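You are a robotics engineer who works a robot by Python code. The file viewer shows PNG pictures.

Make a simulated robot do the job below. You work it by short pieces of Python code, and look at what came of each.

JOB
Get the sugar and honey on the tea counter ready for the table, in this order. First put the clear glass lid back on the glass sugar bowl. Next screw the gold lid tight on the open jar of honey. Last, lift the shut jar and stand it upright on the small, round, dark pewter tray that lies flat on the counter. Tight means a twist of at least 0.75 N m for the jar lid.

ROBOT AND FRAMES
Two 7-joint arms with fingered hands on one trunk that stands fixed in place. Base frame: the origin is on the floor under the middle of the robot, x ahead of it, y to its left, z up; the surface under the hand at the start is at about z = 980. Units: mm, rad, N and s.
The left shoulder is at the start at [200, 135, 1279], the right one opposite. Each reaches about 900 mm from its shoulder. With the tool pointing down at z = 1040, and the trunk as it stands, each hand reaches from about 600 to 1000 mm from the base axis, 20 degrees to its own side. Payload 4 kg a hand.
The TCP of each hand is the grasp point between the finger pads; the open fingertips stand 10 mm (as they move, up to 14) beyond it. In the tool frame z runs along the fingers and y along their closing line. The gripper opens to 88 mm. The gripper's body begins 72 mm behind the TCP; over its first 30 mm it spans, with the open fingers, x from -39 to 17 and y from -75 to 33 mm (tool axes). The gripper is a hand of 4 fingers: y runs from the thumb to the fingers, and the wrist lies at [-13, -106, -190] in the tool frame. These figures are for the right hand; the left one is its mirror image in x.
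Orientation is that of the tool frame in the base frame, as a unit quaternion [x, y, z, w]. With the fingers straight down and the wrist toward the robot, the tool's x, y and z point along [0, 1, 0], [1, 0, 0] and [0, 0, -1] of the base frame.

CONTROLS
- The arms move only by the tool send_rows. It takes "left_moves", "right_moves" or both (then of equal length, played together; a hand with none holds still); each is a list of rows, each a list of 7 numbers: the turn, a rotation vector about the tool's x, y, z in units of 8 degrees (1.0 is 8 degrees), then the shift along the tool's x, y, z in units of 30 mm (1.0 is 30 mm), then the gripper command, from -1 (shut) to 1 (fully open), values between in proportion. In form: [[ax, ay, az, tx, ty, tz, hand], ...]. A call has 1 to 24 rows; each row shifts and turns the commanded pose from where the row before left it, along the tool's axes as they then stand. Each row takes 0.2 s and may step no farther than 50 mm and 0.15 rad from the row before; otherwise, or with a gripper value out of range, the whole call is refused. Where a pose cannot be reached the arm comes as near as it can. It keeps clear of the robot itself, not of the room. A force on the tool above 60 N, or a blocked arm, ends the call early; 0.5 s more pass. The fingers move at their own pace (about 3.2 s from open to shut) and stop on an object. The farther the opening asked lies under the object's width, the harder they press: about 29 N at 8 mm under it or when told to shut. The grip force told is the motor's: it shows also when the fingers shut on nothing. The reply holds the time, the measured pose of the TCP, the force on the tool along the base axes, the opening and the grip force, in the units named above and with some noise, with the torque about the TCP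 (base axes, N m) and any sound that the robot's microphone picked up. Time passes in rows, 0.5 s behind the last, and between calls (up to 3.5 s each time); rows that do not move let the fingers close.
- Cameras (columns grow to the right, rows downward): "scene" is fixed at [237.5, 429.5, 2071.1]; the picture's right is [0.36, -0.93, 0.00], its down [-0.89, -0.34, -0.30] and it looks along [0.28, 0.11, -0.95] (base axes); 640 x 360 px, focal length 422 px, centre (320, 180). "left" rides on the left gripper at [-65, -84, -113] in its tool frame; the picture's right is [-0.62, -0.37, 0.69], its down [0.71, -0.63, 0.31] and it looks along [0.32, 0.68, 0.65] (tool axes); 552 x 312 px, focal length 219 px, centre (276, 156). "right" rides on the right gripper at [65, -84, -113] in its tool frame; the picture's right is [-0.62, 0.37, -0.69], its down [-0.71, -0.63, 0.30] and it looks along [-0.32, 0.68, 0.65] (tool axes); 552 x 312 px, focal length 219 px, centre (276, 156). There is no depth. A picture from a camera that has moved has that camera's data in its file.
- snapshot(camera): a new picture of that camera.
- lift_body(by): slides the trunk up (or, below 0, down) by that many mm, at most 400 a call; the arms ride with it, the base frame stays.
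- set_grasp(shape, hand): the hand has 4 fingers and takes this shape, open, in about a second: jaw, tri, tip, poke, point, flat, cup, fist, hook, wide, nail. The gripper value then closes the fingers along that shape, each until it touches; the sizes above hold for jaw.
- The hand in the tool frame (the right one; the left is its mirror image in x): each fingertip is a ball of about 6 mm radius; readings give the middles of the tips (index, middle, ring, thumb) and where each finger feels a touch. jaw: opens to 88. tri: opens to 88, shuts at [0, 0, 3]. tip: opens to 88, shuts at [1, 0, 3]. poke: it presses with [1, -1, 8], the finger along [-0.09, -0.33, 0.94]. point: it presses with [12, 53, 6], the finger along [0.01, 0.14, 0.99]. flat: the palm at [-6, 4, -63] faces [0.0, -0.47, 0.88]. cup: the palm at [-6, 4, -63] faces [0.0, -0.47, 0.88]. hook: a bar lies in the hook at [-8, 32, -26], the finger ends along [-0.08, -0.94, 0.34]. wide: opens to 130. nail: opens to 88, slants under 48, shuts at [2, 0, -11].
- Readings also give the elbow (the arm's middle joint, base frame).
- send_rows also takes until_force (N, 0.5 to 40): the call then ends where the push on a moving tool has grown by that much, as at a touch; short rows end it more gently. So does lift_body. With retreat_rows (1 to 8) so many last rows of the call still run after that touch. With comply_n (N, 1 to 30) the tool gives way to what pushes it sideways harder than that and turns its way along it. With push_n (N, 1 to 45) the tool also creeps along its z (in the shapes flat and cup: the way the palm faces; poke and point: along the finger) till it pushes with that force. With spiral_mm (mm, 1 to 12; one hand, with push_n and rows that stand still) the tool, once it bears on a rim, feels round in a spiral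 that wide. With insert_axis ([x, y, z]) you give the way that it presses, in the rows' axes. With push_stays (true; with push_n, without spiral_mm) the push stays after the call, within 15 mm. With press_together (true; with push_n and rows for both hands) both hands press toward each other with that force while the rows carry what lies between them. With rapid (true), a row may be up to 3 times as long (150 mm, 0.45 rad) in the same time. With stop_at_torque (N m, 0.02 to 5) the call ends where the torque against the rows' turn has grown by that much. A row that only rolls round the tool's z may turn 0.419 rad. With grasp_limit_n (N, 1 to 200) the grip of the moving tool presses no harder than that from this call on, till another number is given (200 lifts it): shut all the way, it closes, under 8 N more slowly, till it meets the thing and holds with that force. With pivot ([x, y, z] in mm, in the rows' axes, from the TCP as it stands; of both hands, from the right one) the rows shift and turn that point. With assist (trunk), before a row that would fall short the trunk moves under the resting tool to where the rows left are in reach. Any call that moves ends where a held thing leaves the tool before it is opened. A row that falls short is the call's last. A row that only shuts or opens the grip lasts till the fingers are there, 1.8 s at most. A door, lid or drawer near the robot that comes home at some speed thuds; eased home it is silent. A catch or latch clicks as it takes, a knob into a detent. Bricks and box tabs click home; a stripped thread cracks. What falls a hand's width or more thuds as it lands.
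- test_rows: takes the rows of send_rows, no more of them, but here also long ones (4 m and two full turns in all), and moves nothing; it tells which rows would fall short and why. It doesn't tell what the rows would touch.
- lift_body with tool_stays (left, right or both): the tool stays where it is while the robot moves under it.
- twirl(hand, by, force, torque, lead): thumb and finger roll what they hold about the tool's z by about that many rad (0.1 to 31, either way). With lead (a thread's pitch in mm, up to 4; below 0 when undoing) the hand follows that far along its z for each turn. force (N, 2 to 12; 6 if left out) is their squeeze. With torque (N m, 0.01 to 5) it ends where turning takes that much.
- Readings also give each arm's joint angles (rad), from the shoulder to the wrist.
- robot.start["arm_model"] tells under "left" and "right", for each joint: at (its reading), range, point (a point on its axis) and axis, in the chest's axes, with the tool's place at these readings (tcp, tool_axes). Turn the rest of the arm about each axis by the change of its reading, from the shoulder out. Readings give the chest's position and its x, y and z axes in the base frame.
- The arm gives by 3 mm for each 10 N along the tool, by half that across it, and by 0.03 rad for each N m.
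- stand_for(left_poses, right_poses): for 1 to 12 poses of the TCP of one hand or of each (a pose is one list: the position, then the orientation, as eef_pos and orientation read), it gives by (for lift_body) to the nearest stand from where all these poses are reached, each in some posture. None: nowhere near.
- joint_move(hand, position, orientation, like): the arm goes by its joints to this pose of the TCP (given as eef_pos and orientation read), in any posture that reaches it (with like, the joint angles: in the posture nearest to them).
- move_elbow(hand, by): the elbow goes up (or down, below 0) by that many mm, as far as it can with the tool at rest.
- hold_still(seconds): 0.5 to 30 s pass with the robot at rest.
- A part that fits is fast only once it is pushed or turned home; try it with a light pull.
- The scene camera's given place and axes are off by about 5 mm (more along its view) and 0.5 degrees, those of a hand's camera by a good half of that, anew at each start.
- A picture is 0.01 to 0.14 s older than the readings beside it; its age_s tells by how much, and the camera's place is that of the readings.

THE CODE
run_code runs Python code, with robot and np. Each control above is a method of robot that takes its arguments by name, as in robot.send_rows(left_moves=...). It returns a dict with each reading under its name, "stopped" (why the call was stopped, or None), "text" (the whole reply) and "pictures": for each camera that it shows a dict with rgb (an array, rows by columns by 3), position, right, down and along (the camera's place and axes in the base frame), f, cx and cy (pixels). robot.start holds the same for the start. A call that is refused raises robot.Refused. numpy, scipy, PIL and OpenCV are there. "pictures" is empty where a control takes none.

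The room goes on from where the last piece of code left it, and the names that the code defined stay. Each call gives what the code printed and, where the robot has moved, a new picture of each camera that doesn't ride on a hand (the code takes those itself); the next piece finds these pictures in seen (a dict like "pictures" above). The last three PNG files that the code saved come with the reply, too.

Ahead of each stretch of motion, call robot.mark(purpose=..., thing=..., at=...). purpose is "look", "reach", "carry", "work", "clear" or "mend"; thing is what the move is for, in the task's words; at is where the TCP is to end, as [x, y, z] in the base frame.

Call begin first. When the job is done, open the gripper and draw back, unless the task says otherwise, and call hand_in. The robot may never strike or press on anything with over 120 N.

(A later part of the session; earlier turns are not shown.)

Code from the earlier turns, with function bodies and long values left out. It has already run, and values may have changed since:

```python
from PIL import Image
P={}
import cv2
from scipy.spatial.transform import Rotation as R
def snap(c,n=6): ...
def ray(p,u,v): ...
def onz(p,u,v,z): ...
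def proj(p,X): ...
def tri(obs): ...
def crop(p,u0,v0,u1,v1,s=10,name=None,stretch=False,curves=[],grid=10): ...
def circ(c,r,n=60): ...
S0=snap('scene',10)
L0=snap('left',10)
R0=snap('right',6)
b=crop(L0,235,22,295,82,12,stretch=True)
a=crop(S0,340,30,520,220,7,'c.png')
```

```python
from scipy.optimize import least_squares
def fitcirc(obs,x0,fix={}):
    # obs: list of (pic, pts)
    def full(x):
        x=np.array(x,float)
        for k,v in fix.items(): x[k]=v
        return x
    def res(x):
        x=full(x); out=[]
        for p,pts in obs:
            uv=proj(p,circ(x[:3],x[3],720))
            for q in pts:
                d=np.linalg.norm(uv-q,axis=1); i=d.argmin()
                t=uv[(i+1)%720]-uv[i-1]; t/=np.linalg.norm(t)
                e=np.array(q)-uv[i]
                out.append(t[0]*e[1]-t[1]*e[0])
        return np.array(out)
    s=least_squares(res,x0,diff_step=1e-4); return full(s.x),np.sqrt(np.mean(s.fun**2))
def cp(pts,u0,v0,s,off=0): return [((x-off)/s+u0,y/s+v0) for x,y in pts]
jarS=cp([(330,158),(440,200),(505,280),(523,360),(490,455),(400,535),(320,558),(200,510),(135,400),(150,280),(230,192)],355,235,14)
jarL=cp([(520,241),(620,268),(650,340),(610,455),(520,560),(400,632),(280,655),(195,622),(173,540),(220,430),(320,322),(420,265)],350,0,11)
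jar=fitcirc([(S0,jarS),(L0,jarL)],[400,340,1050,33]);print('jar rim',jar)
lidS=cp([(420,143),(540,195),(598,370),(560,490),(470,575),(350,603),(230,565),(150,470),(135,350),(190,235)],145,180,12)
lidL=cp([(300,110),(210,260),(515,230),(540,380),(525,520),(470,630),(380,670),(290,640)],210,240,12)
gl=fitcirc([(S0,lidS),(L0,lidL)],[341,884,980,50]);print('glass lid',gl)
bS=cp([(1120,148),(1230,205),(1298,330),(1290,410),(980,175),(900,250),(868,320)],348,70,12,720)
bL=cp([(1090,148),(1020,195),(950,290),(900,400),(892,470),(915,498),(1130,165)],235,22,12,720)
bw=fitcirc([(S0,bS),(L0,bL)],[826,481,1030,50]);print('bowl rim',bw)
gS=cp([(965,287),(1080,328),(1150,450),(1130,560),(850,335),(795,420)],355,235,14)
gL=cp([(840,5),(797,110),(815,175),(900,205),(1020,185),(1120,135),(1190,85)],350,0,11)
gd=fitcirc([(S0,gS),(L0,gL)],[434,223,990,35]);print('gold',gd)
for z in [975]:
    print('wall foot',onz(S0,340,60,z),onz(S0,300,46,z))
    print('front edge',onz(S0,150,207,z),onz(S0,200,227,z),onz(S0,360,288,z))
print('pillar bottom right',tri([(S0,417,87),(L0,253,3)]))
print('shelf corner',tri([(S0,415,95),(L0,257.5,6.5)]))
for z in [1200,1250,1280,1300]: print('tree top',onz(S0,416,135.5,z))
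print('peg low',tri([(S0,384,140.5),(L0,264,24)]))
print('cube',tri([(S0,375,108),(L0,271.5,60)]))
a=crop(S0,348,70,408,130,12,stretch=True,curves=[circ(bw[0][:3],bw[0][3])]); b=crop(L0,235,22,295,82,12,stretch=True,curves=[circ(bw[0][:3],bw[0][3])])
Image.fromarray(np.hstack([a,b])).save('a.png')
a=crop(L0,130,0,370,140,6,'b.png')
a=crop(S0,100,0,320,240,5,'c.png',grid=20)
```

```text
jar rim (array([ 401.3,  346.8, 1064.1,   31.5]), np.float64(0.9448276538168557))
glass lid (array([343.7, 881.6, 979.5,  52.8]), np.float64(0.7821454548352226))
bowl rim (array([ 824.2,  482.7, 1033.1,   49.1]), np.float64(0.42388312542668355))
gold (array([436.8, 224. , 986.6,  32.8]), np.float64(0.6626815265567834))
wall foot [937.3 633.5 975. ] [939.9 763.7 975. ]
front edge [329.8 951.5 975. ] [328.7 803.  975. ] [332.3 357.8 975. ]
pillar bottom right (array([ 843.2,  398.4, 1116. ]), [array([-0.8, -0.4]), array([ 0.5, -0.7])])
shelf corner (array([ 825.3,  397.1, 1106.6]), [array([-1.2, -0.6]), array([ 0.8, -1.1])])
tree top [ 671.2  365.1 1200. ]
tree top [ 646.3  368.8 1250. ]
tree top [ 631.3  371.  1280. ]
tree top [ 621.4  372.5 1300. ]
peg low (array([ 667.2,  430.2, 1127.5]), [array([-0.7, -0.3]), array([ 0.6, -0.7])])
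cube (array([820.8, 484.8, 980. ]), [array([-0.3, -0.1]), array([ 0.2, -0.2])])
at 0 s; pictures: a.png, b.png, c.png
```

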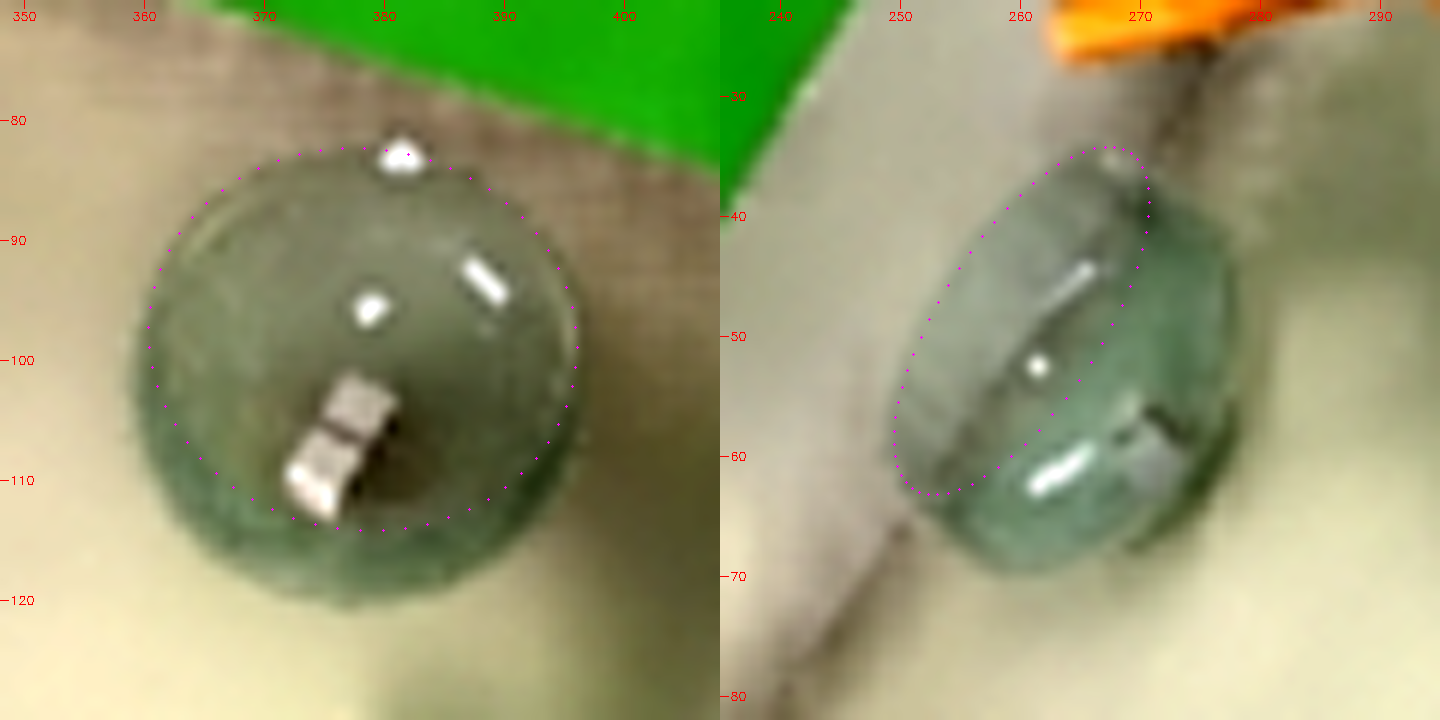

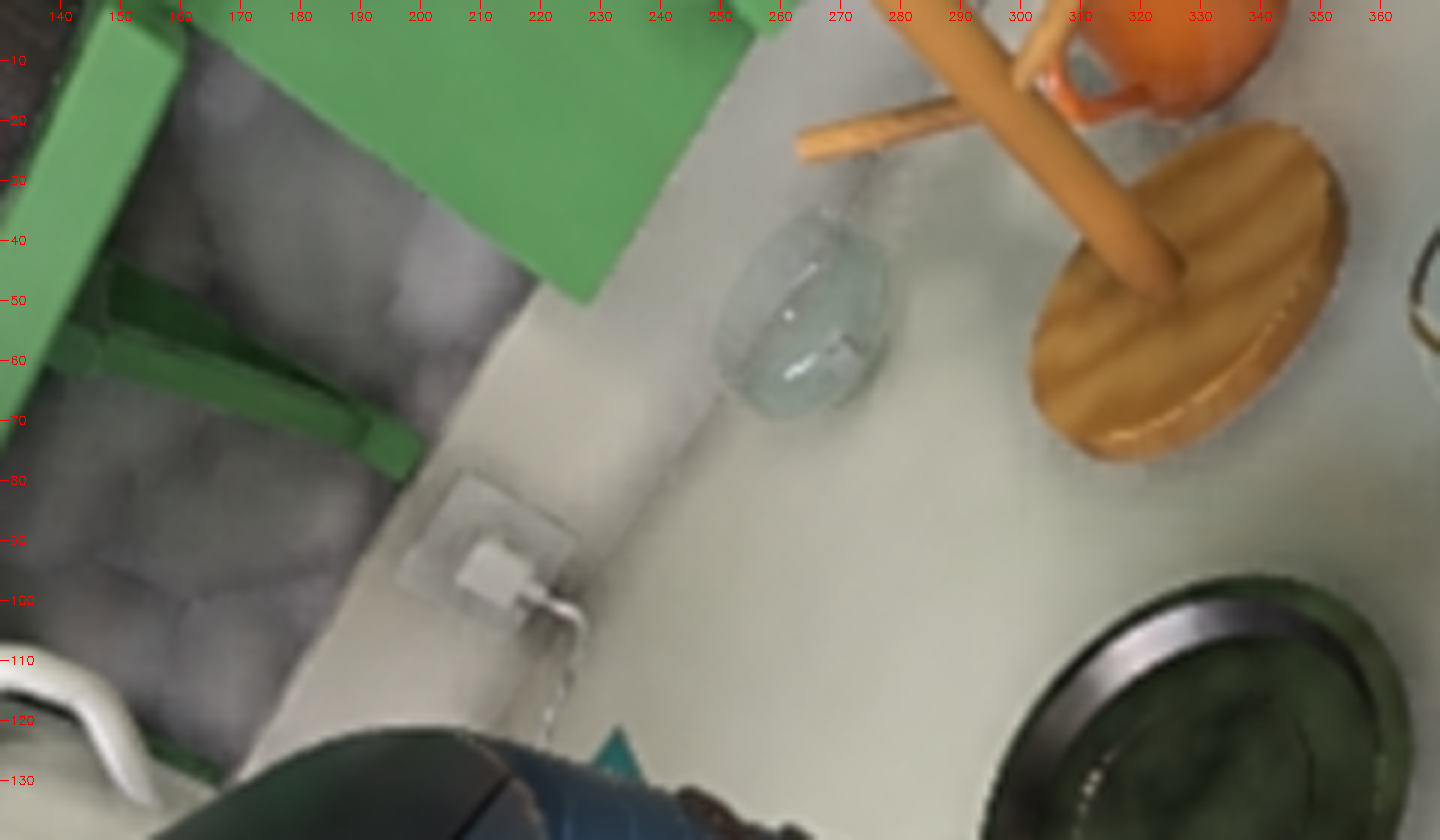

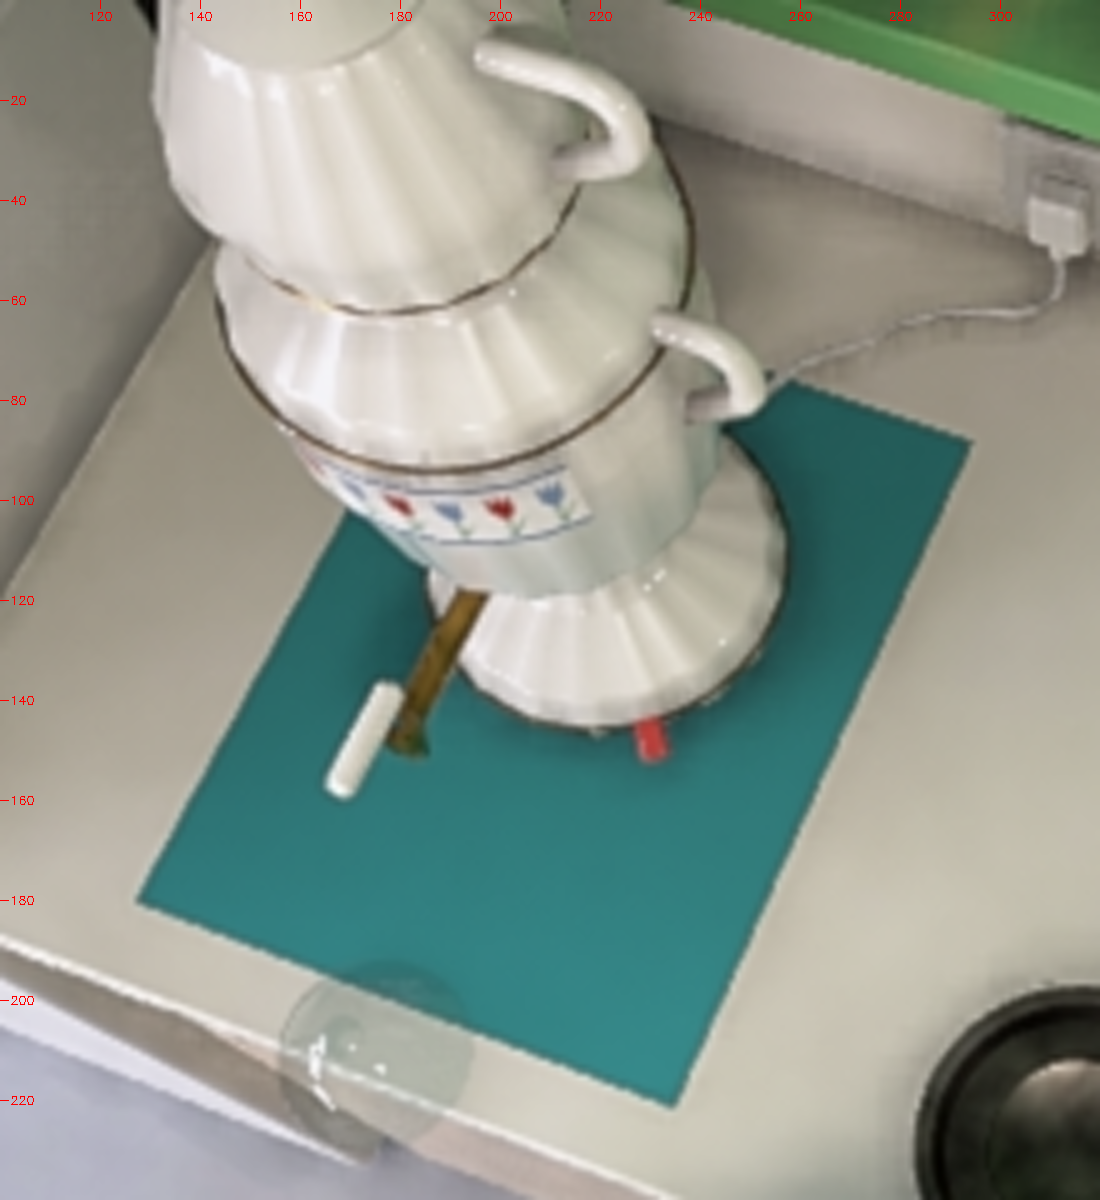

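```python
AM=robot.start['arm_model']
def fk(h,q,chest=np.array([201.1,0,1278.9])):
    m=AM[h]; Rm=np.eye(3); t=np.zeros(3); pts=[];axs=[]
    for i in range(7):
        p=np.array(m['point'][i]);a=np.array(m['axis'][i]);a=a/np.linalg.norm(a)
        pts.append(Rm@p+t+chest);axs.append(Rm@a)
        Ri=R.from_rotvec(a*(q[i]-m['at'][i])).as_matrix()
        t=Rm@(p-Ri@p)+t; Rm=Rm@Ri
    return Rm@np.array(m['tcp'])+t+chest, Rm@np.array(m['tool_axes']).T, np.array(pts),np.array(axs)
RD=np.array([[0,1,0],[1,0,0],[0,0,-1.]]).T
def ori(yaw,pitch=0,roll=0):
    # yaw about base z; pitch: fingers point forward (+y0), roll: fingers point to +x0
    return R.from_euler('z',yaw,degrees=True).as_matrix()@RD@R.from_euler('x',-pitch,degrees=True).as_matrix()@R.from_euler('y',roll,degrees=True).as_matrix()
def ik(h,X,Rt,q0,chest=np.array([201.1,0,1278.9]),it=60):
    q=np.array(q0,float); rg=np.array(AM[h]['range'])
    for k in range(it):
        p,Rm,pts,axs=fk(h,q,chest)
        e=np.r_[(X-p)/300,R.from_matrix(Rt@Rm.T).as_rotvec()]
        if np.linalg.norm(e)<1e-4:break
        J=np.vstack([np.cross(axs,p-pts).T/300,axs.T])
        dq=J.T@np.linalg.solve(J@J.T+1e-3*np.eye(6),e)
        dq*=min(1,0.2/np.abs(dq).max()); q=np.clip(q+dq,rg[:,0],rg[:,1])
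    return q,np.linalg.norm(e)
post=np.array([621,373.5])
pegs=[]
for (u,v),zz in [((376,133),1270),((450,147),1270),((426,131),1200),((382,178),1200),((384,141),1128),((413,194),1128)]:
    e=onz(S0,u,v,zz); print(e,np.linalg.norm(e[:2]-post)); pegs.append(e)
tree=np.vstack([np.linspace([*post,980],[*post,1300],30)]+[np.linspace([*post,e[2]-40],e,8) for e in pegs])
print('samovar base',onz(S0,221,114,985),'lever',onz(S0,168,158,1130),onz(S0,168,158,1160),'handle',onz(S0,253,79,1200),onz(S0,229,30,1350))
HS=np.array([(-9,22,-55,9),(-7,37,-27,7.5),(-6,31,-9,7),(-5,22,3,6),(10,22,-57,9),(10,41,-27,7.5),(9,33,-9,7),(9,22,3,6),(29,22,-57,10),(27,8,-22,8),(25,-12,-28,7),(-7,22,-68,11),(28,22,-68,11),(0,-22,3,7),(0,-35,-25,9),(-3,-42,-60,15),(0,-55,-90,20),(-65,-84,-113,25),(10,-30,-100,35),(13,-65,-135,42),(13,-106,-190,45)],float)
def boxd(P,lo,hi):
    d=np.maximum(np.array(lo)-P,P-np.array(hi)); return np.linalg.norm(np.maximum(d,0),axis=1)+np.minimum(d.max(1),0)
qL=np.array(robot.start['left_joint angles']);qR=np.array(robot.start['right_joint angles'])
X=np.array([824,483,1085.])
np.set_printoptions(precision=2,suppress=True,linewidth=200)
for yaw,pi,ro in [(-30,35,0),(-30,30,15),(-45,25,25),(-50,20,30),(-55,15,35),(-60,15,40),(-60,10,40),(-70,10,45),(-70,0,45),(-80,0,55),(-90,0,60)]:
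    Rt=ori(yaw,pi,ro); Pw=X+HS[:,:3]@Rt.T
    dp=boxd(Pw,[848,398,1106],[940,546,2000])-HS[:,3]
    q,e=ik('left',X,Rt,qL,it=200); _,_,pts,_=fk('left',q)
    fa=np.linspace(pts[3],pts[5],20)
    dt=min((np.linalg.norm(Pw[:,None]-tree,axis=2).min(1)-HS[:,3]).min(),999)-8
    df=np.linalg.norm(fa[:,None]-tree,axis=2).min()-45-8
    print((yaw,pi,ro),'pillar %.0f (%d) tree-hand %.0f tree-fore %.0f'%(dp.min(),dp.argmin(),dt,df),'W',Pw[-1].round(),'reach %.0f'%np.linalg.norm(Pw[-1]-[200,135,1279]),q,'e%.3f'%e,pts[3].round())
```

```text
[ 612.1  449.1 1270. ] 76.15327323940251
[ 636.7  297.9 1270. ] 77.22510979314369
[ 689.8  347.3 1200. ] 73.58671443495749
[ 548.7  404.6 1200. ] 78.69334081121681
[ 665.5  427.8 1128. ] 70.2029914594932
[ 563.1  323.  1128. ] 76.80295973402289
samovar base [643.3 886.6 985. ] lever [ 438.9  894.3 1130. ] [ 432.5  879.5 1160. ] handle [ 672.3  764.5 1200. ] [ 683.3  797.6 1350. ]
(-30, 35, 0) pillar -6 (6) tree-hand 34 tree-fore 28 W [ 661.  592. 1180.] reach 657 [ 0.86  1.36  0.22  0.78  1.23  1.1  -2.05] e0.000 [ 441.  402. 1318.]
(-30, 30, 15) pillar -6 (6) tree-hand 4 tree-fore 9 W [ 645.  544. 1194.] reach 611 [ 0.88  1.19  0.26  1.15  1.43  0.8  -2.48] e0.000 [ 429.  396. 1381.]
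(-45, 25, 25) pillar -4 (6) tree-hand 24 tree-fore 8 W [ 655.  556. 1201.] reach 624 [ 0.86  1.21  0.24  1.06  1.27  0.88 -2.55] e0.000 [ 435.  394. 1372.]
(-50, 20, 30) pillar -3 (6) tree-hand 29 tree-fore 2 W [ 658.  550. 1209.] reach 622 [ 0.85  1.19  0.23  1.07  1.23  0.85 -2.63] e0.000 [ 436.  390. 1379.]
(-55, 15, 35) pillar -1 (6) tree-hand 34 tree-fore -2 W [ 661.  545. 1215.] reach 620 [ 0.84  1.18  0.23  1.09  1.2   0.83 -2.73] e0.000 [ 437.  387. 1385.]
(-60, 15, 40) pillar 2 (6) tree-hand 45 tree-fore 4 W [ 656.  550. 1206.] reach 621 [ 0.86  1.2   0.25  1.08  1.22  0.87 -2.86] e0.000 [ 434.  393. 1378.]
(-60, 10, 40) pillar 1 (6) tree-hand 41 tree-fore -6 W [ 661.  540. 1218.] reach 617 [ 0.84  1.16  0.23  1.11  1.17  0.81 -2.85] e0.000 [ 438.  385. 1389.]
(-70, 10, 45) pillar 7 (6) tree-hand 66 tree-fore 8 W [ 662.  562. 1208.] reach 633 [ 0.86  1.23  0.25  0.99  1.1   0.97 -2.93] e0.000 [ 437.  395. 1366.]
(-70, 0, 45) pillar 8 (6) tree-hand 59 tree-fore -9 W [ 670.  540. 1229.] reach 622 [ 0.82  1.16  0.23  1.07  1.03  0.83 -2.96] e0.000 [ 441.  381. 1390.]
(-80, 0, 55) pillar 14 (7) tree-hand 65 tree-fore 31 W [ 660.  562. 1205.] reach 632 [ 1.06  1.34  0.74  1.01  0.52  0.81 -3.  ] e0.000 [ 395.  434. 1336.]
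(-90, 0, 60) pillar 16 (7) tree-hand 73 tree-fore 50 W [ 666.  589. 1191.] reach 656 [ 1.07  1.49  0.94  0.78  0.25  1.04 -3.  ] e0.000 [ 399.  437. 1287.]
at 0 s; pictures: none, as the robot has not moved
```

```python
def family(h,X,Rt,q0,chest,steps=40,ds=0.08):
    rg=np.array(AM[h]['range']); q0,e=ik(h,X,Rt,q0,chest,300); out=[]
    if e>2e-3: return out
    for sg in (1,-1):
        q=q0.copy(); prev=None; o=[]
        for k in range(steps):
            p,Rm,pts,axs=fk(h,q,chest); J=np.vstack([np.cross(axs,p-pts).T/300,axs.T]); n=np.linalg.svd(J)[2][-1]
            if prev is None: n=n*np.sign(n[2])*sg
            elif n@prev<0: n=-n
            prev=n; qn=q+n*ds
            if (qn<rg[:,0]).any() or (qn>rg[:,1]).any(): break
            q,e=ik(h,X,Rt,qn,chest); o.append(q.copy())
        out = (out+[q0]+o) if sg==1 else (o[::-1]+out)
    return out
for ang in [(-75,10,50),(-75,15,48),(-80,10,50)]:
  for dz in [0,-100]:
    ch=np.array([201.1,0,1278.9+dz]); Rt=ori(*ang); Pw=X+HS[:,:3]@Rt.T
    dp=boxd(Pw,[848,398,1106],[940,546,2000])-HS[:,3]
    print(ang,dz,'pillar %.0f'%dp.min(),Pw[-1])
    for q in family('left',X,Rt,qL,ch)[::6]:
        pts=fk('left',q,ch)[2]; fa=np.linspace(pts[3],pts[5],20)
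        print('   ',q,pts[3].round(),'fore %.0f'%(np.linalg.norm(fa[:,None]-tree,axis=2).min()-53))
K=np.array([341,886,1017.])
for yaw in [-30,-15,0,15,30]:
    Rt=ori(yaw,10,50); q,e=ik('left',K,Rt,qL,it=200); pts=fk('left',q)[2]
    print(yaw,q,e.round(3),pts[3].round(),pts[5].round(),(K+Rt@[-65,-84,-113]).round())
```

```text
(-75, 10, 50) 0 pillar 10 [ 658.53  570.48 1196.67]
    [ 0.93  1.28  0.38  0.96  0.99  0.98 -3.  ] [ 425.  410. 1349.] fore 22
    [ 1.04  1.35  0.67  0.96  0.67  0.88 -2.88] [ 402.  431. 1331.] fore 35
    [ 1.12  1.43  0.94  0.96  0.32  0.82 -2.73] [ 384.  446. 1308.] fore 46
    [ 1.18  1.53  1.18  0.96 -0.03  0.8  -2.55] [ 370.  454. 1279.] fore 54
    [ 1.21  1.65  1.42  0.96 -0.39  0.83 -2.38] [ 362.  457. 1247.] fore 60
    [ 1.21  1.77  1.68  0.96 -0.74  0.9  -2.22] [ 359.  453. 1213.] fore 61
    [ 1.18  1.89  1.96  0.96 -1.06  1.01 -2.11] [ 364.  441. 1178.] fore 55
(-75, 10, 50) -100 pillar 10 [ 658.53  570.48 1196.67]
    [ 0.3   1.61 -1.7   1.    2.83  1.88 -2.58] [ 534.  275. 1172.] fore -45
    [ 0.3   1.46 -1.41  1.    2.52  1.8  -2.73] [ 532.  275. 1213.] fore -29
    [ 0.34  1.32 -1.11  1.    2.21  1.69 -2.84] [ 521.  285. 1253.] fore -13
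    [ 0.43  1.2  -0.79  1.    1.93  1.54 -2.92] [ 503.  303. 1285.] fore -14
    [ 0.56  1.12 -0.46  1.    1.66  1.39 -2.96] [ 479.  328. 1307.] fore -9
    [ 0.7   1.08 -0.12  1.    1.4   1.24 -2.95] [ 452.  355. 1317.] fore 3
    [ 0.85  1.09  0.21  1.    1.12  1.1  -2.9 ] [ 426.  382. 1316.] fore 17
    [ 0.99  1.13  0.52  1.    0.83  0.98 -2.81] [ 402.  408. 1304.] fore 32
    [ 1.09  1.21  0.81  1.    0.51  0.89 -2.67] [ 383.  429. 1284.] fore 45
    [ 1.17  1.31  1.07  1.    0.17  0.84 -2.51] [ 368.  446. 1257.] fore 55
    [ 1.21  1.42  1.32  1.   -0.18  0.84 -2.33] [ 359.  457. 1225.] fore 64
    [ 1.23  1.54  1.57  1.   -0.53  0.89 -2.15] [ 356.  461. 1190.] fore 66
    [ 1.21  1.67  1.83  1.   -0.87  0.99 -2.01] [ 360.  458. 1153.] fore 67
(-75, 15, 48) 0 pillar 9 [ 660.35  581.81 1189.7 ]
    [ 0.36  1.73 -1.58  0.87  2.86  1.8  -2.64] [ 521.  294. 1224.] fore -31
    [ 0.38  1.6  -1.28  0.87  2.54  1.73 -2.78] [ 522.  300. 1259.] fore -12
    [ 0.43  1.48 -0.97  0.87  2.23  1.63 -2.89] [ 515.  314. 1292.] fore -16
    [ 0.53  1.38 -0.65  0.87  1.93  1.5  -2.96] [ 500.  334. 1318.] fore -16
    [ 0.64  1.32 -0.32  0.87  1.64  1.36 -2.99] [ 479.  358. 1334.] fore -5
    [ 0.77  1.3   0.01  0.87  1.35  1.22 -2.98] [ 456.  384. 1340.] fore 10
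    [ 0.9   1.32  0.32  0.87  1.05  1.09 -2.92] [ 432.  407. 1334.] fore 26
    [ 1.01  1.38  0.63  0.87  0.72  0.99 -2.82] [ 410.  427. 1320.] fore 39
    [ 1.09  1.46  0.91  0.87  0.39  0.92 -2.69] [ 392.  441. 1298.] fore 51
    [ 1.15  1.55  1.17  0.87  0.03  0.89 -2.53] [ 378.  450. 1271.] fore 60
    [ 1.18  1.66  1.43  0.87 -0.32  0.91 -2.37] [ 370.  452. 1241.] fore 64
    [ 1.18  1.78  1.7   0.87 -0.67  0.97 -2.23] [ 368.  448. 1210.] fore 61
    [ 1.15  1.9   1.99  0.87 -1.    1.07 -2.12] [ 373.  436. 1179.] fore 56
(-75, 15, 48) -100 pillar 9 [ 660.35  581.81 1189.7 ]
    [ 0.34  1.59 -1.65  0.93  2.84  1.88 -2.51] [ 528.  289. 1175.] fore -46
    [ 0.35  1.46 -1.36  0.93  2.52  1.81 -2.65] [ 525.  290. 1212.] fore -37
    [ 0.4   1.33 -1.06  0.93  2.21  1.7  -2.76] [ 515.  301. 1248.] fore -20
    [ 0.48  1.22 -0.74  0.93  1.92  1.57 -2.83] [ 497.  318. 1276.] fore -7
    [ 0.6   1.15 -0.4   0.93  1.64  1.42 -2.87] [ 474.  341. 1295.] fore 1
    [ 0.74  1.12 -0.07  0.93  1.37  1.28 -2.86] [ 449.  367. 1303.] fore 13
    [ 0.88  1.14  0.26  0.93  1.08  1.15 -2.8 ] [ 425.  392. 1299.] fore 28
    [ 1.    1.19  0.58  0.93  0.78  1.04 -2.71] [ 403.  415. 1286.] fore 42
    [ 1.1   1.27  0.87  0.93  0.46  0.96 -2.58] [ 385.  434. 1265.] fore 55
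    [ 1.16  1.37  1.14  0.93  0.12  0.92 -2.42] [ 372.  448. 1238.] fore 62
    [ 1.2   1.48  1.4   0.93 -0.23  0.93 -2.26] [ 365.  456. 1207.] fore 66
    [ 1.2   1.6   1.67  0.93 -0.58  0.98 -2.1 ] [ 364.  457. 1173.] fore 69
    [ 1.17  1.72  1.95  0.93 -0.91  1.08 -1.98] [ 371.  451. 1138.] fore 69
(-80, 10, 50) 0 pillar 11 [ 666.78  584.57 1196.67]
    [ 0.83  1.32  0.17  0.82  1.12  1.18 -3.  ] [ 446.  395. 1334.] fore 15
    [ 0.94  1.36  0.48  0.82  0.8   1.07 -2.91] [ 425.  415. 1324.] fore 29
    [ 1.04  1.42  0.78  0.82  0.47  1.   -2.8 ] [ 406.  431. 1307.] fore 41
    [ 1.1   1.51  1.06  0.82  0.13  0.96 -2.65] [ 392.  442. 1283.] fore 51
    [ 1.14  1.61  1.33  0.82 -0.22  0.97 -2.51] [ 382.  447. 1256.] fore 58
    [ 1.15  1.72  1.6   0.82 -0.57  1.02 -2.37] [ 378.  445. 1226.] fore 59
    [ 1.13  1.84  1.89  0.82 -0.91  1.1  -2.26] [ 380.  437. 1197.] fore 53
    [ 1.08  1.94  2.21  0.82 -1.22  1.22 -2.19] [ 390.  423. 1170.] fore 45
(-80, 10, 50) -100 pillar 11 [ 666.78  584.57 1196.67]
    [ 0.37  1.61 -1.72  0.87  2.86  1.9  -2.58] [ 524.  297. 1172.] fore -41
    [ 0.37  1.48 -1.42  0.87  2.53  1.84 -2.72] [ 523.  297. 1207.] fore -36
    [ 0.4   1.36 -1.12  0.87  2.22  1.74 -2.82] [ 514.  305. 1240.] fore -21
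    [ 0.48  1.25 -0.8   0.87  1.92  1.61 -2.89] [ 499.  320. 1268.] fore -8
    [ 0.59  1.18 -0.47  0.87  1.63  1.47 -2.92] [ 478.  340. 1287.] fore -3
    [ 0.72  1.14 -0.13  0.87  1.35  1.33 -2.91] [ 455.  363. 1296.] fore 8
    [ 0.85  1.15  0.21  0.87  1.06  1.21 -2.86] [ 433.  387. 1295.] fore 22
    [ 0.97  1.19  0.53  0.87  0.76  1.1  -2.77] [ 412.  409. 1284.] fore 36
    [ 1.06  1.26  0.83  0.87  0.43  1.03 -2.65] [ 394.  428. 1266.] fore 49
    [ 1.13  1.36  1.11  0.87  0.1   1.   -2.5 ] [ 382.  442. 1241.] fore 57
    [ 1.17  1.47  1.39  0.87 -0.25  1.01 -2.35] [ 375.  450. 1211.] fore 61
    [ 1.17  1.58  1.66  0.87 -0.59  1.06 -2.21] [ 374.  452. 1179.] fore 63
    [ 1.14  1.7   1.95  0.87 -0.92  1.15 -2.1 ] [ 380.  447. 1146.] fore 63
-30 [ 1.62  1.73  0.03  0.12  1.16  1.3  -2.74] 0.096 [ 184.  484. 1186.] [ 169.  801. 1134.] [ 202.  818. 1025.]
-15 [ 1.61  1.5   0.06  0.63  1.36  0.97 -2.96] 0.0 [ 186.  496. 1268.] [ 183.  786. 1128.] [ 224.  784. 1025.]
0 [ 1.21  1.48 -0.78  1.    2.35  1.11 -3.  ] 0.0 [ 301.  482. 1286.] [ 214.  749. 1128.] [ 254.  758. 1025.]
15 [ 1.07  1.46 -0.84  1.17  2.59  0.93 -3.  ] 0.0 [ 350.  464. 1296.] [ 254.  720. 1128.] [ 290.  740. 1025.]
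30 [ 0.95  1.45 -0.87  1.24  2.81  0.69 -3.  ] 0.0 [ 386.  445. 1299.] [ 300.  703. 1128.] [ 330.  732. 1025.]
at 0 s; pictures: none, as the robot has not moved
```

```python
from scipy.spatial.transform import Slerp
from scipy.interpolate import CubicSpline
ST={'last':robot.start}
CMD={}
def meas(h,r=None):
    r=r or ST['last']; return np.array(r[h+'_eef_pos'],float),R.from_quat(r[h+'_orientation']).as_matrix()
for h in ['left','right']: CMD[h]=[*meas(h),1.0]
def gval(w,full=88.): return float(np.clip(2*w/full-1,-1,1))
def torows(h,poses,start=None):
    p,Rm,g=start or CMD[h]; rows=[]
    for pn,Rn,gn in poses:
        rows.append([*map(float,R.from_matrix(Rm.T@Rn).as_rotvec()/np.radians(8)),*map(float,Rm.T@(np.array(pn)-p)/30),float(gn)]); p,Rm=np.array(pn,float),Rn
    return rows
def ease(n):
    t=np.arange(1,n+1)/n; return 0.35*t+0.65*(3*t*t-2*t**3)
def path(h,wps,n,start=None,lin=False):
    # wps: (pos,R,g); smooth curve through them
    W=[start or CMD[h]]+[list(w) for w in wps]
    Ps=np.array([w[0] for w in W],float); Rs=R.from_matrix([w[1] for w in W])
    d=np.linalg.norm(np.diff(Ps,axis=0),axis=1)+1e-3
    d=np.maximum(d,250*(Rs[:-1].inv()*Rs[1:]).magnitude())
    s=np.r_[0,np.cumsum(d)]/d.sum(); s[-1]=1; t=np.clip(np.arange(1,n+1)/n if lin else ease(n),0,1)
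    from scipy.interpolate import PchipInterpolator
    P_=PchipInterpolator(s,Ps)(t); R_=Slerp(s,Rs)(t).as_matrix(); G=np.interp(t,s,[w[2] for w in W])
    return list(zip(P_,R_,G))
def show(r,hs):
    print('t',r.get('t'),'stopped',r['stopped'])
    for h in hs:
        p,Rm=meas(h,r)
        print(h,'pos',p,'err',p-CMD[h][0],'rot err deg',np.degrees(R.from_matrix(Rm@CMD[h][1].T).as_rotvec()),'F',r[h+'_contact_force'],'T',r[h+'_ft_torque'],'w',r[h+'_gripper_width'],'gf',r[h+'_gripper_force'])
        print('   q',r[h+'_joint angles'],'elbow',r[h+'_elbow'],'tips',r[h+'_fingertips'])
    for k in r:
        if k not in robot.start: print('  ',k,r[k])
    print('chest',r.get('chest position'))
def go(left=None,right=None,**kw):
    a={}
    if left: a['left_moves']=torows('left',left)
    if right: a['right_moves']=torows('right',right)
    r=robot.send_rows(**a,**kw); ST['last']=r
    for h,ps in (('left',left),('right',right)):
        if ps: CMD[h]=[np.array(ps[-1][0],float),ps[-1][1],ps[-1][2]]
    hs=[h for h,ps in (('left',left),('right',right)) if ps]
    show(r,hs)
    if r['stopped'] or 'push_n' in kw or 'comply_n' in kw:
        for h in hs: CMD[h][:2]=meas(h,r)
    return r
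def test(left=None,right=None):
    a={}
    if left: a['left_moves']=torows('left',left)
    if right: a['right_moves']=torows('right',right)
    r=robot.test_rows(**a); print({k:v for k,v in r.items() if k not in robot.start or k=='text'}); return r
ch=np.array([201.1,0,1278.9])
for yaw in [-15,-5]:
    Rk=ori(yaw,12,45); print(yaw)
    for q in family('left',K,Rk,qL,ch)[::6]:
        pts=fk('left',q,ch)[2]; print('   ',q,pts[3].round(),pts[5].round())
Rk=ori(-10,12,45)
pre=K-Rk[:,2]*70
pl=path('left',[(pre,Rk,gval(60)),(K,Rk,gval(60))],14)
q=qL
for p_,R_,g_ in pl:
    q,e=ik('left',p_,R_,q); print(p_.round(),q,round(e,3))
_=test(left=pl)
```

```text
-15
    [ 1.4   1.79 -1.56  0.41  2.81  1.34 -2.56] [ 222.  488. 1202.] [ 180.  799. 1135.]
    [ 1.42  1.72 -1.22  0.41  2.49  1.31 -2.63] [ 221.  490. 1213.] [ 180.  799. 1135.]
    [ 1.45  1.66 -0.89  0.41  2.16  1.25 -2.68] [ 215.  492. 1223.] [ 180.  799. 1135.]
    [ 1.5   1.62 -0.55  0.41  1.83  1.18 -2.71] [ 207.  493. 1230.] [ 180.  799. 1135.]
    [ 1.56  1.6  -0.22  0.41  1.5   1.11 -2.72] [ 196.  494. 1234.] [ 180.  799. 1135.]
    [ 1.62  1.59  0.11  0.41  1.17  1.04 -2.7 ] [ 185.  494. 1235.] [ 180.  799. 1135.]
    [ 1.68  1.61  0.43  0.41  0.82  0.98 -2.66] [ 175.  493. 1232.] [ 180.  799. 1135.]
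    [ 1.74  1.64  0.74  0.41  0.47  0.94 -2.59] [ 166.  491. 1226.] [ 180.  799. 1135.]
    [ 1.77  1.69  1.05  0.41  0.12  0.92 -2.51] [ 160.  489. 1218.] [ 180.  799. 1135.]
    [ 1.8   1.75  1.35  0.41 -0.24  0.92 -2.42] [ 157.  487. 1209.] [ 180.  799. 1135.]
    [ 1.8   1.81  1.66  0.41 -0.59  0.95 -2.35] [ 156.  485. 1199.] [ 180.  799. 1135.]
    [ 1.78  1.87  1.98  0.41 -0.94  1.   -2.29] [ 160.  483. 1189.] [ 180.  799. 1135.]
-5
    [ 1.19  1.77 -1.48  0.81  2.82  1.35 -2.57] [ 298.  475. 1203.] [ 197.  773. 1135.]
    [ 1.22  1.65 -1.16  0.81  2.53  1.29 -2.7 ] [ 291.  482. 1237.] [ 197.  773. 1135.]
    [ 1.29  1.54 -0.83  0.81  2.24  1.19 -2.82] [ 273.  489. 1266.] [ 197.  773. 1135.]
    [ 1.39  1.46 -0.49  0.81  1.96  1.06 -2.9 ] [ 246.  494. 1287.] [ 197.  773. 1135.]
    [ 1.51  1.42 -0.16  0.81  1.67  0.92 -2.94] [ 215.  496. 1298.] [ 197.  773. 1135.]
    [ 1.64  1.42  0.16  0.81  1.36  0.79 -2.93] [ 182.  496. 1298.] [ 197.  773. 1135.]
    [ 1.74  1.45  0.46  0.81  1.03  0.67 -2.86] [ 154.  494. 1289.] [ 197.  773. 1135.]
    [ 1.83  1.51  0.72  0.81  0.68  0.58 -2.73] [ 131.  490. 1274.] [ 197.  773. 1135.]
    [ 1.89  1.58  0.96  0.81  0.31  0.54 -2.56] [ 115.  486. 1255.] [ 197.  773. 1135.]
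    [ 1.93  1.65  1.17  0.81 -0.07  0.52 -2.37] [ 105.  481. 1235.] [ 197.  773. 1135.]
    [ 1.96  1.74  1.39  0.81 -0.44  0.55 -2.19] [ 100.  476. 1213.] [ 197.  773. 1135.]
    [ 1.97  1.83  1.62  0.81 -0.81  0.61 -2.03] [ 100.  471. 1188.] [ 197.  773. 1135.]
[ 215.  547. 1226.] [ 1.57  0.39 -0.27  1.92  0.82  1.17 -2.31] 0.0
[ 222.  569. 1219.] [ 1.58  0.43 -0.25  1.89  0.87  1.14 -2.35] 0.0
[ 232.  595. 1210.] [ 1.58  0.48 -0.22  1.84  0.93  1.11 -2.4 ] 0.0
[ 243.  626. 1198.] [ 1.59  0.54 -0.19  1.79  1.    1.07 -2.47] 0.0
[ 254.  659. 1183.] [ 1.6   0.62 -0.15  1.73  1.08  1.03 -2.56] 0.0
[ 267.  692. 1165.] [ 1.62  0.7  -0.11  1.66  1.17  0.99 -2.65] 0.0
[ 279.  726. 1145.] [ 1.64  0.79 -0.06  1.58  1.25  0.96 -2.76] 0.0
[ 292.  759. 1124.] [ 1.65  0.89 -0.02  1.48  1.32  0.93 -2.86] 0.0
[ 303.  789. 1103.] [ 1.66  1.    0.02  1.38  1.39  0.91 -2.96] 0.0
[ 314.  817. 1082.] [ 1.72  1.11  0.15  1.26  1.36  0.86 -3.  ] 0.022
[ 323.  842. 1063.] [ 1.81  1.24  0.37  1.12  1.18  0.76 -3.  ] 0.02
[ 331.  862. 1044.] [ 1.76  1.33  0.34  0.96  1.15  0.79 -2.94] 0.0
[ 337.  876. 1028.] [ 1.71  1.42  0.31  0.8   1.12  0.82 -2.87] 0.0
[ 341.  886. 1017.] [ 1.68  1.49  0.29  0.66  1.1   0.85 -2.81] 0.0
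{'text': 'every row is in reach\nleft fingertips at the last pose, as now bent (base frame): [[388.0, 876.0, 1024.0], [389.0, 886.0, 1033.0], [388.0, 894.0, 1044.0], [292.0, 895.0, 1007.0]]', 'every row is in reach': '', 'left fingertips at the last pose, as now bent (base frame)': [[388.0, 876.0, 1024.0], [389.0, 886.0, 1033.0], [388.0, 894.0, 1044.0], [292.0, 895.0, 1007.0]]}
at 0 s; pictures: scene
```

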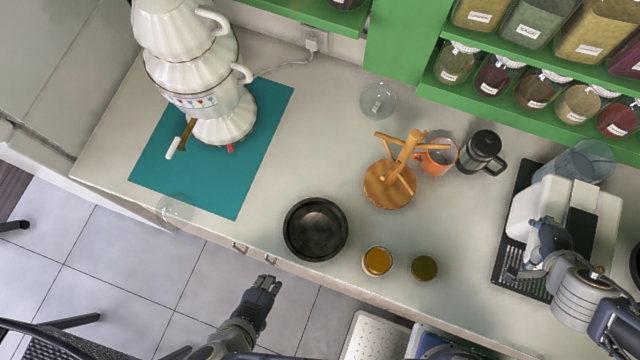

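```python
robot.mark(purpose='reach',thing='clear glass lid',at=[float(x) for x in K])
r=robot.set_grasp(shape='tri',hand='left'); ST['last']=r; print(r['left_fingertips'],r['left_eef_pos'])
Rk=ori(-10,12,45); pre=K-Rk[:,2]*60
r=go(left=path('left',[(pre,Rk,gval(60))],14))
L1=snap('left',10); S1=snap('scene',10)
crop(L1,0,0,552,312,3,'a.png',grid=50,curves=[circ([343,882,979],52),K[None]])
u,v=proj(L1,K).astype(int)
crop(L1,u-50,v-70,u+90,min(312,v+70),8,'b.png',stretch=True)
crop(S1,130,160,290,290,8,'c.png')
```

```text
[[-7.8, 49.0, 2.1], [7.2, 49.4, 2.9], [21.3, -7.6, -42.0], [0.3, -50.0, 1.2]] [209.4, 533.1, 1229.9]
t 4.2 stopped None
left pos [ 325.   847.1 1058.7] err [0.05 1.35 0.2 ] rot err deg [-0.17 -0.14  0.35] F [0.1, 0.1, 0.5] T [-0.03, 0.0, 0.0] w 60.5 gf 0.1
   q [1.799, 1.251, 0.368, 1.094, 1.18, 0.761, -3.004] elbow [133.8, 481.6, 1357.3] tips [[-6.9, 36.4, 3.6], [7.2, 35.7, 3.0], [21.6, -6.6, -47.4], [-0.2, -37.5, 1.8]]
   left joints allow a turn about the tool's z of [2.094, -0.349]
chest [200.1, 0.3, 1277.1]
at 4 s; pictures: scene, a.png, b.png, c.png
```

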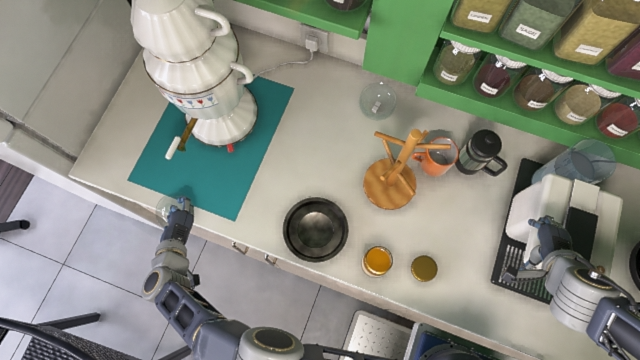

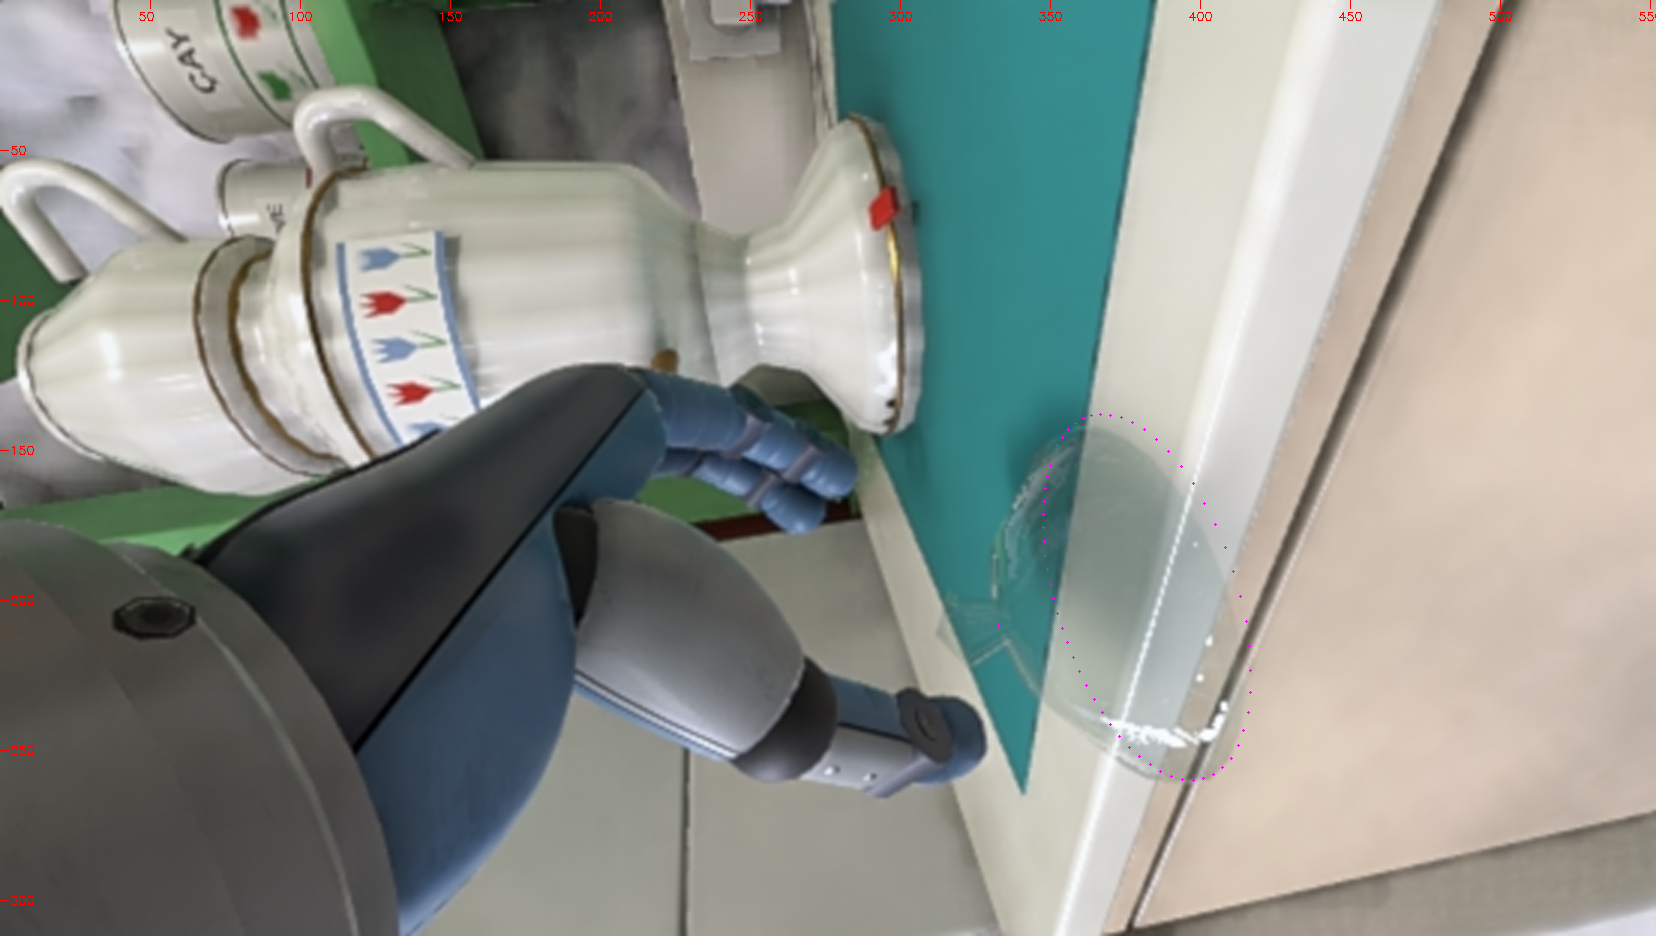

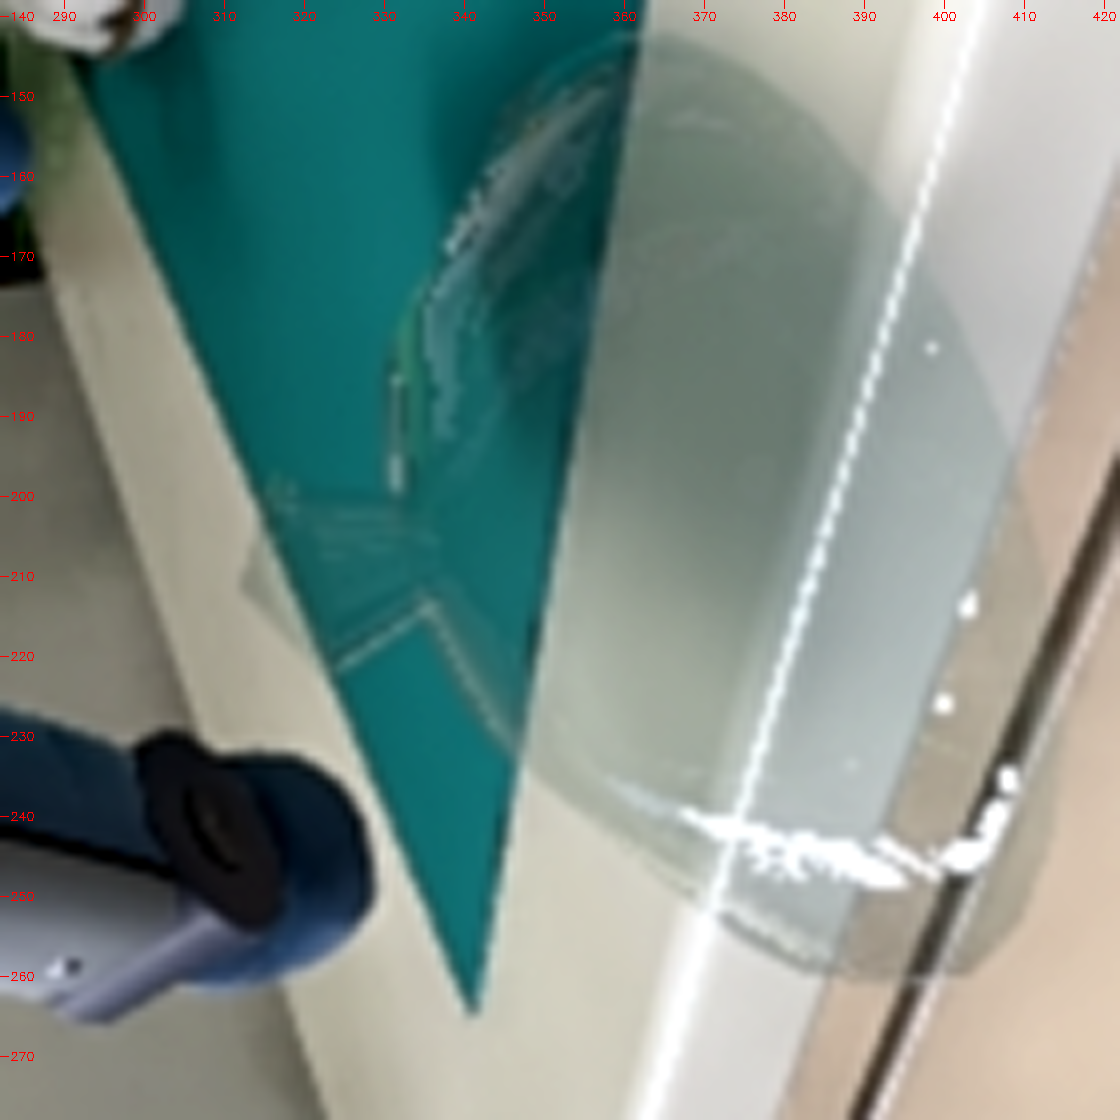

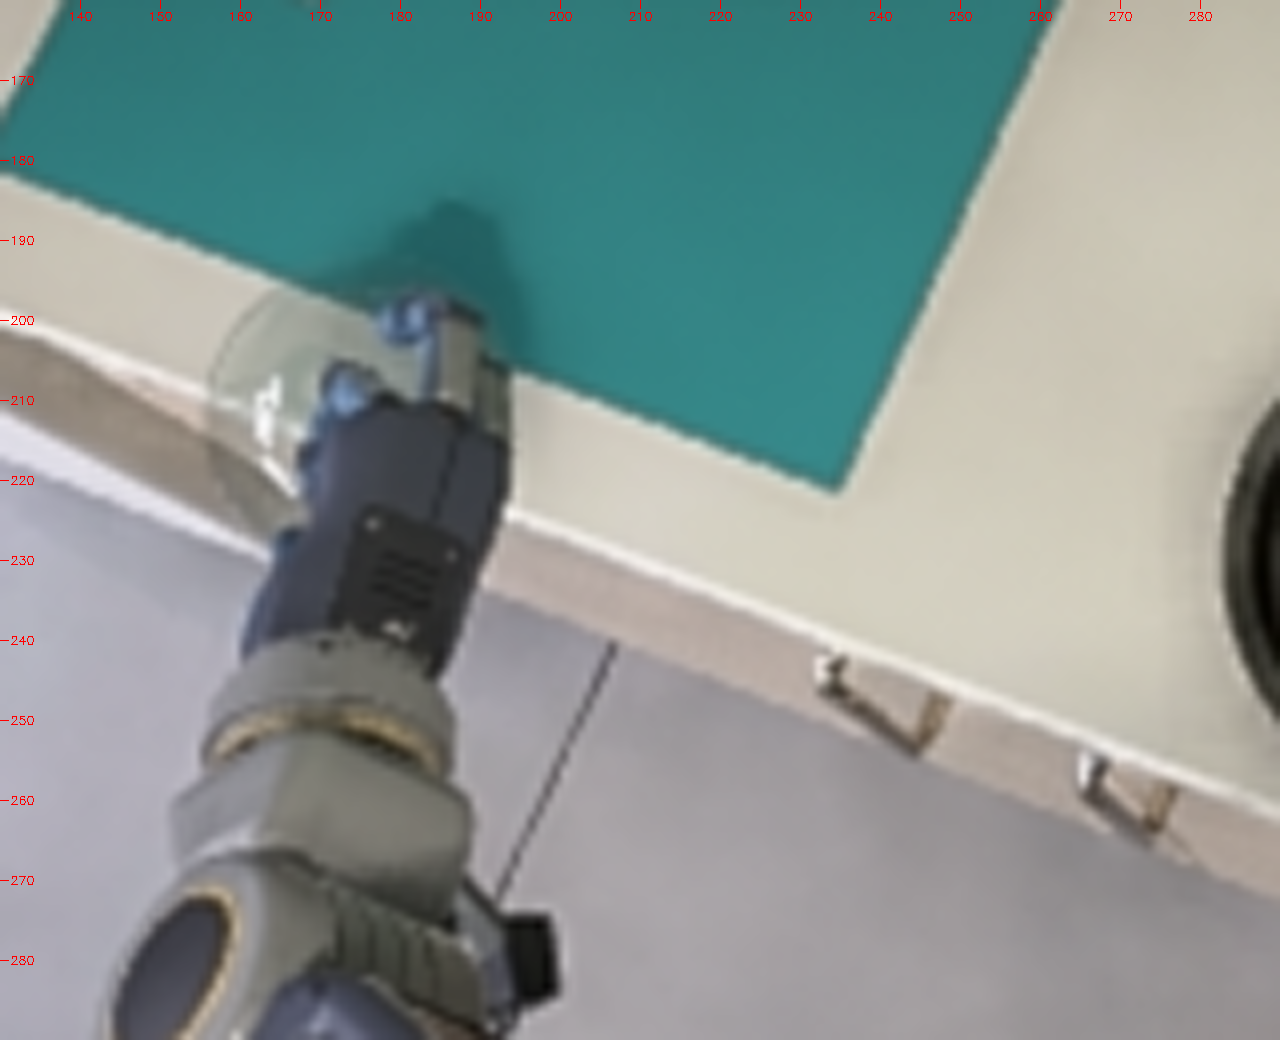

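```python
from scipy.ndimage import map_coordinates, gaussian_filter
def tag(p,cam,r=None):
    p['cam']=cam
    if cam!='scene': p['tool']=meas(cam,r)
    return p
tag(S0,'scene');tag(S1,'scene');tag(L0,'left',robot.start);tag(R0,'right',robot.start);tag(L1,'left')
def snp(c,n=8): return tag(snap(c,n),c)
def teal_edges(p,A,B,t0=0.03,t1=0.97,n=40):
    im=p['rgb'].astype(float); g=im@[.299,.587,.114]; teal=im[...,1]-im[...,0]
    out=[]; A=np.array(A,float);B=np.array(B,float)
    for t in np.linspace(t0,t1,n):
        X=A+(B-A)*t
        if (X-p['position'])@p['along']<20: continue
        q=proj(p,X); d=proj(p,X+(B-A)*1e-3)-q; d/=np.linalg.norm(d); nn=np.array([-d[1],d[0]])
        s=np.arange(-8,8.01,0.25); Q=q+s[:,None]*nn-0.5
        if Q.min()<1 or Q[:,0].max()>im.shape[1]-2 or Q[:,1].max()>im.shape[0]-2: continue
        G=map_coordinates(g,Q.T[::-1],order=3); T=map_coordinates(teal,Q.T[::-1],order=1)
        if T[0]<T[-1]: G,T,s=G[::-1],T[::-1],s[::-1]
        if T[0]<50 or T[-1]>20 or G[-1]<130: continue
        dG=np.gradient(G); i=dG.argmax()
        if i<5 or i>len(s)-6: continue
        w=np.clip(dG[i-4:i+5],0,None); out.append(q+nn*(s[i-4:i+5]@w/w.sum()))
    return np.array(out)
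MC=np.array([[375,1044,977],[375,728,977],[799,728,977],[799,1044,977.]])
ME=[]
for p,nm in [(S0,'S0'),(L0,'L0'),(L1,'L1')]:
    for i in range(4):
        e=teal_edges(p,MC[i],MC[(i+1)%4])
        if len(e)>3: ME.append((p,i,e)); print(nm,i,len(e))
tp,tR=meas('left'); tips=tp+np.array(ST['last']['left_fingertips'])@tR.T
def ball(p,c,r,n=24):
    d=c-p['position']; d/=np.linalg.norm(d); a=np.cross(d,[0,0,1.]);a/=np.linalg.norm(a);b=np.cross(d,a)
    t=np.linspace(0,2*np.pi,n,endpoint=False); return c+r*(np.cos(t)[:,None]*a+np.sin(t)[:,None]*b)
crop(L1,240,140,350,275,9,'a.png',curves=[ball(L1,t,6) for t in tips[[0,1,3]]])
L1b=snp('left',25)
a=crop(L1b,300,185,350,235,18,stretch=True).astype(float)
b=a-cv2.medianBlur(a.astype(np.uint8),101); Image.fromarray(np.hstack([a,np.clip(128+6*b,0,255)]).astype(np.uint8)).save('b.png')
```

```text
S0 0 40
S0 1 40
S0 2 13
S0 3 23
L0 0 20
L0 1 5
L0 3 15
L1 0 28
L1 3 20
at 4 s; pictures: a.png, b.png
```

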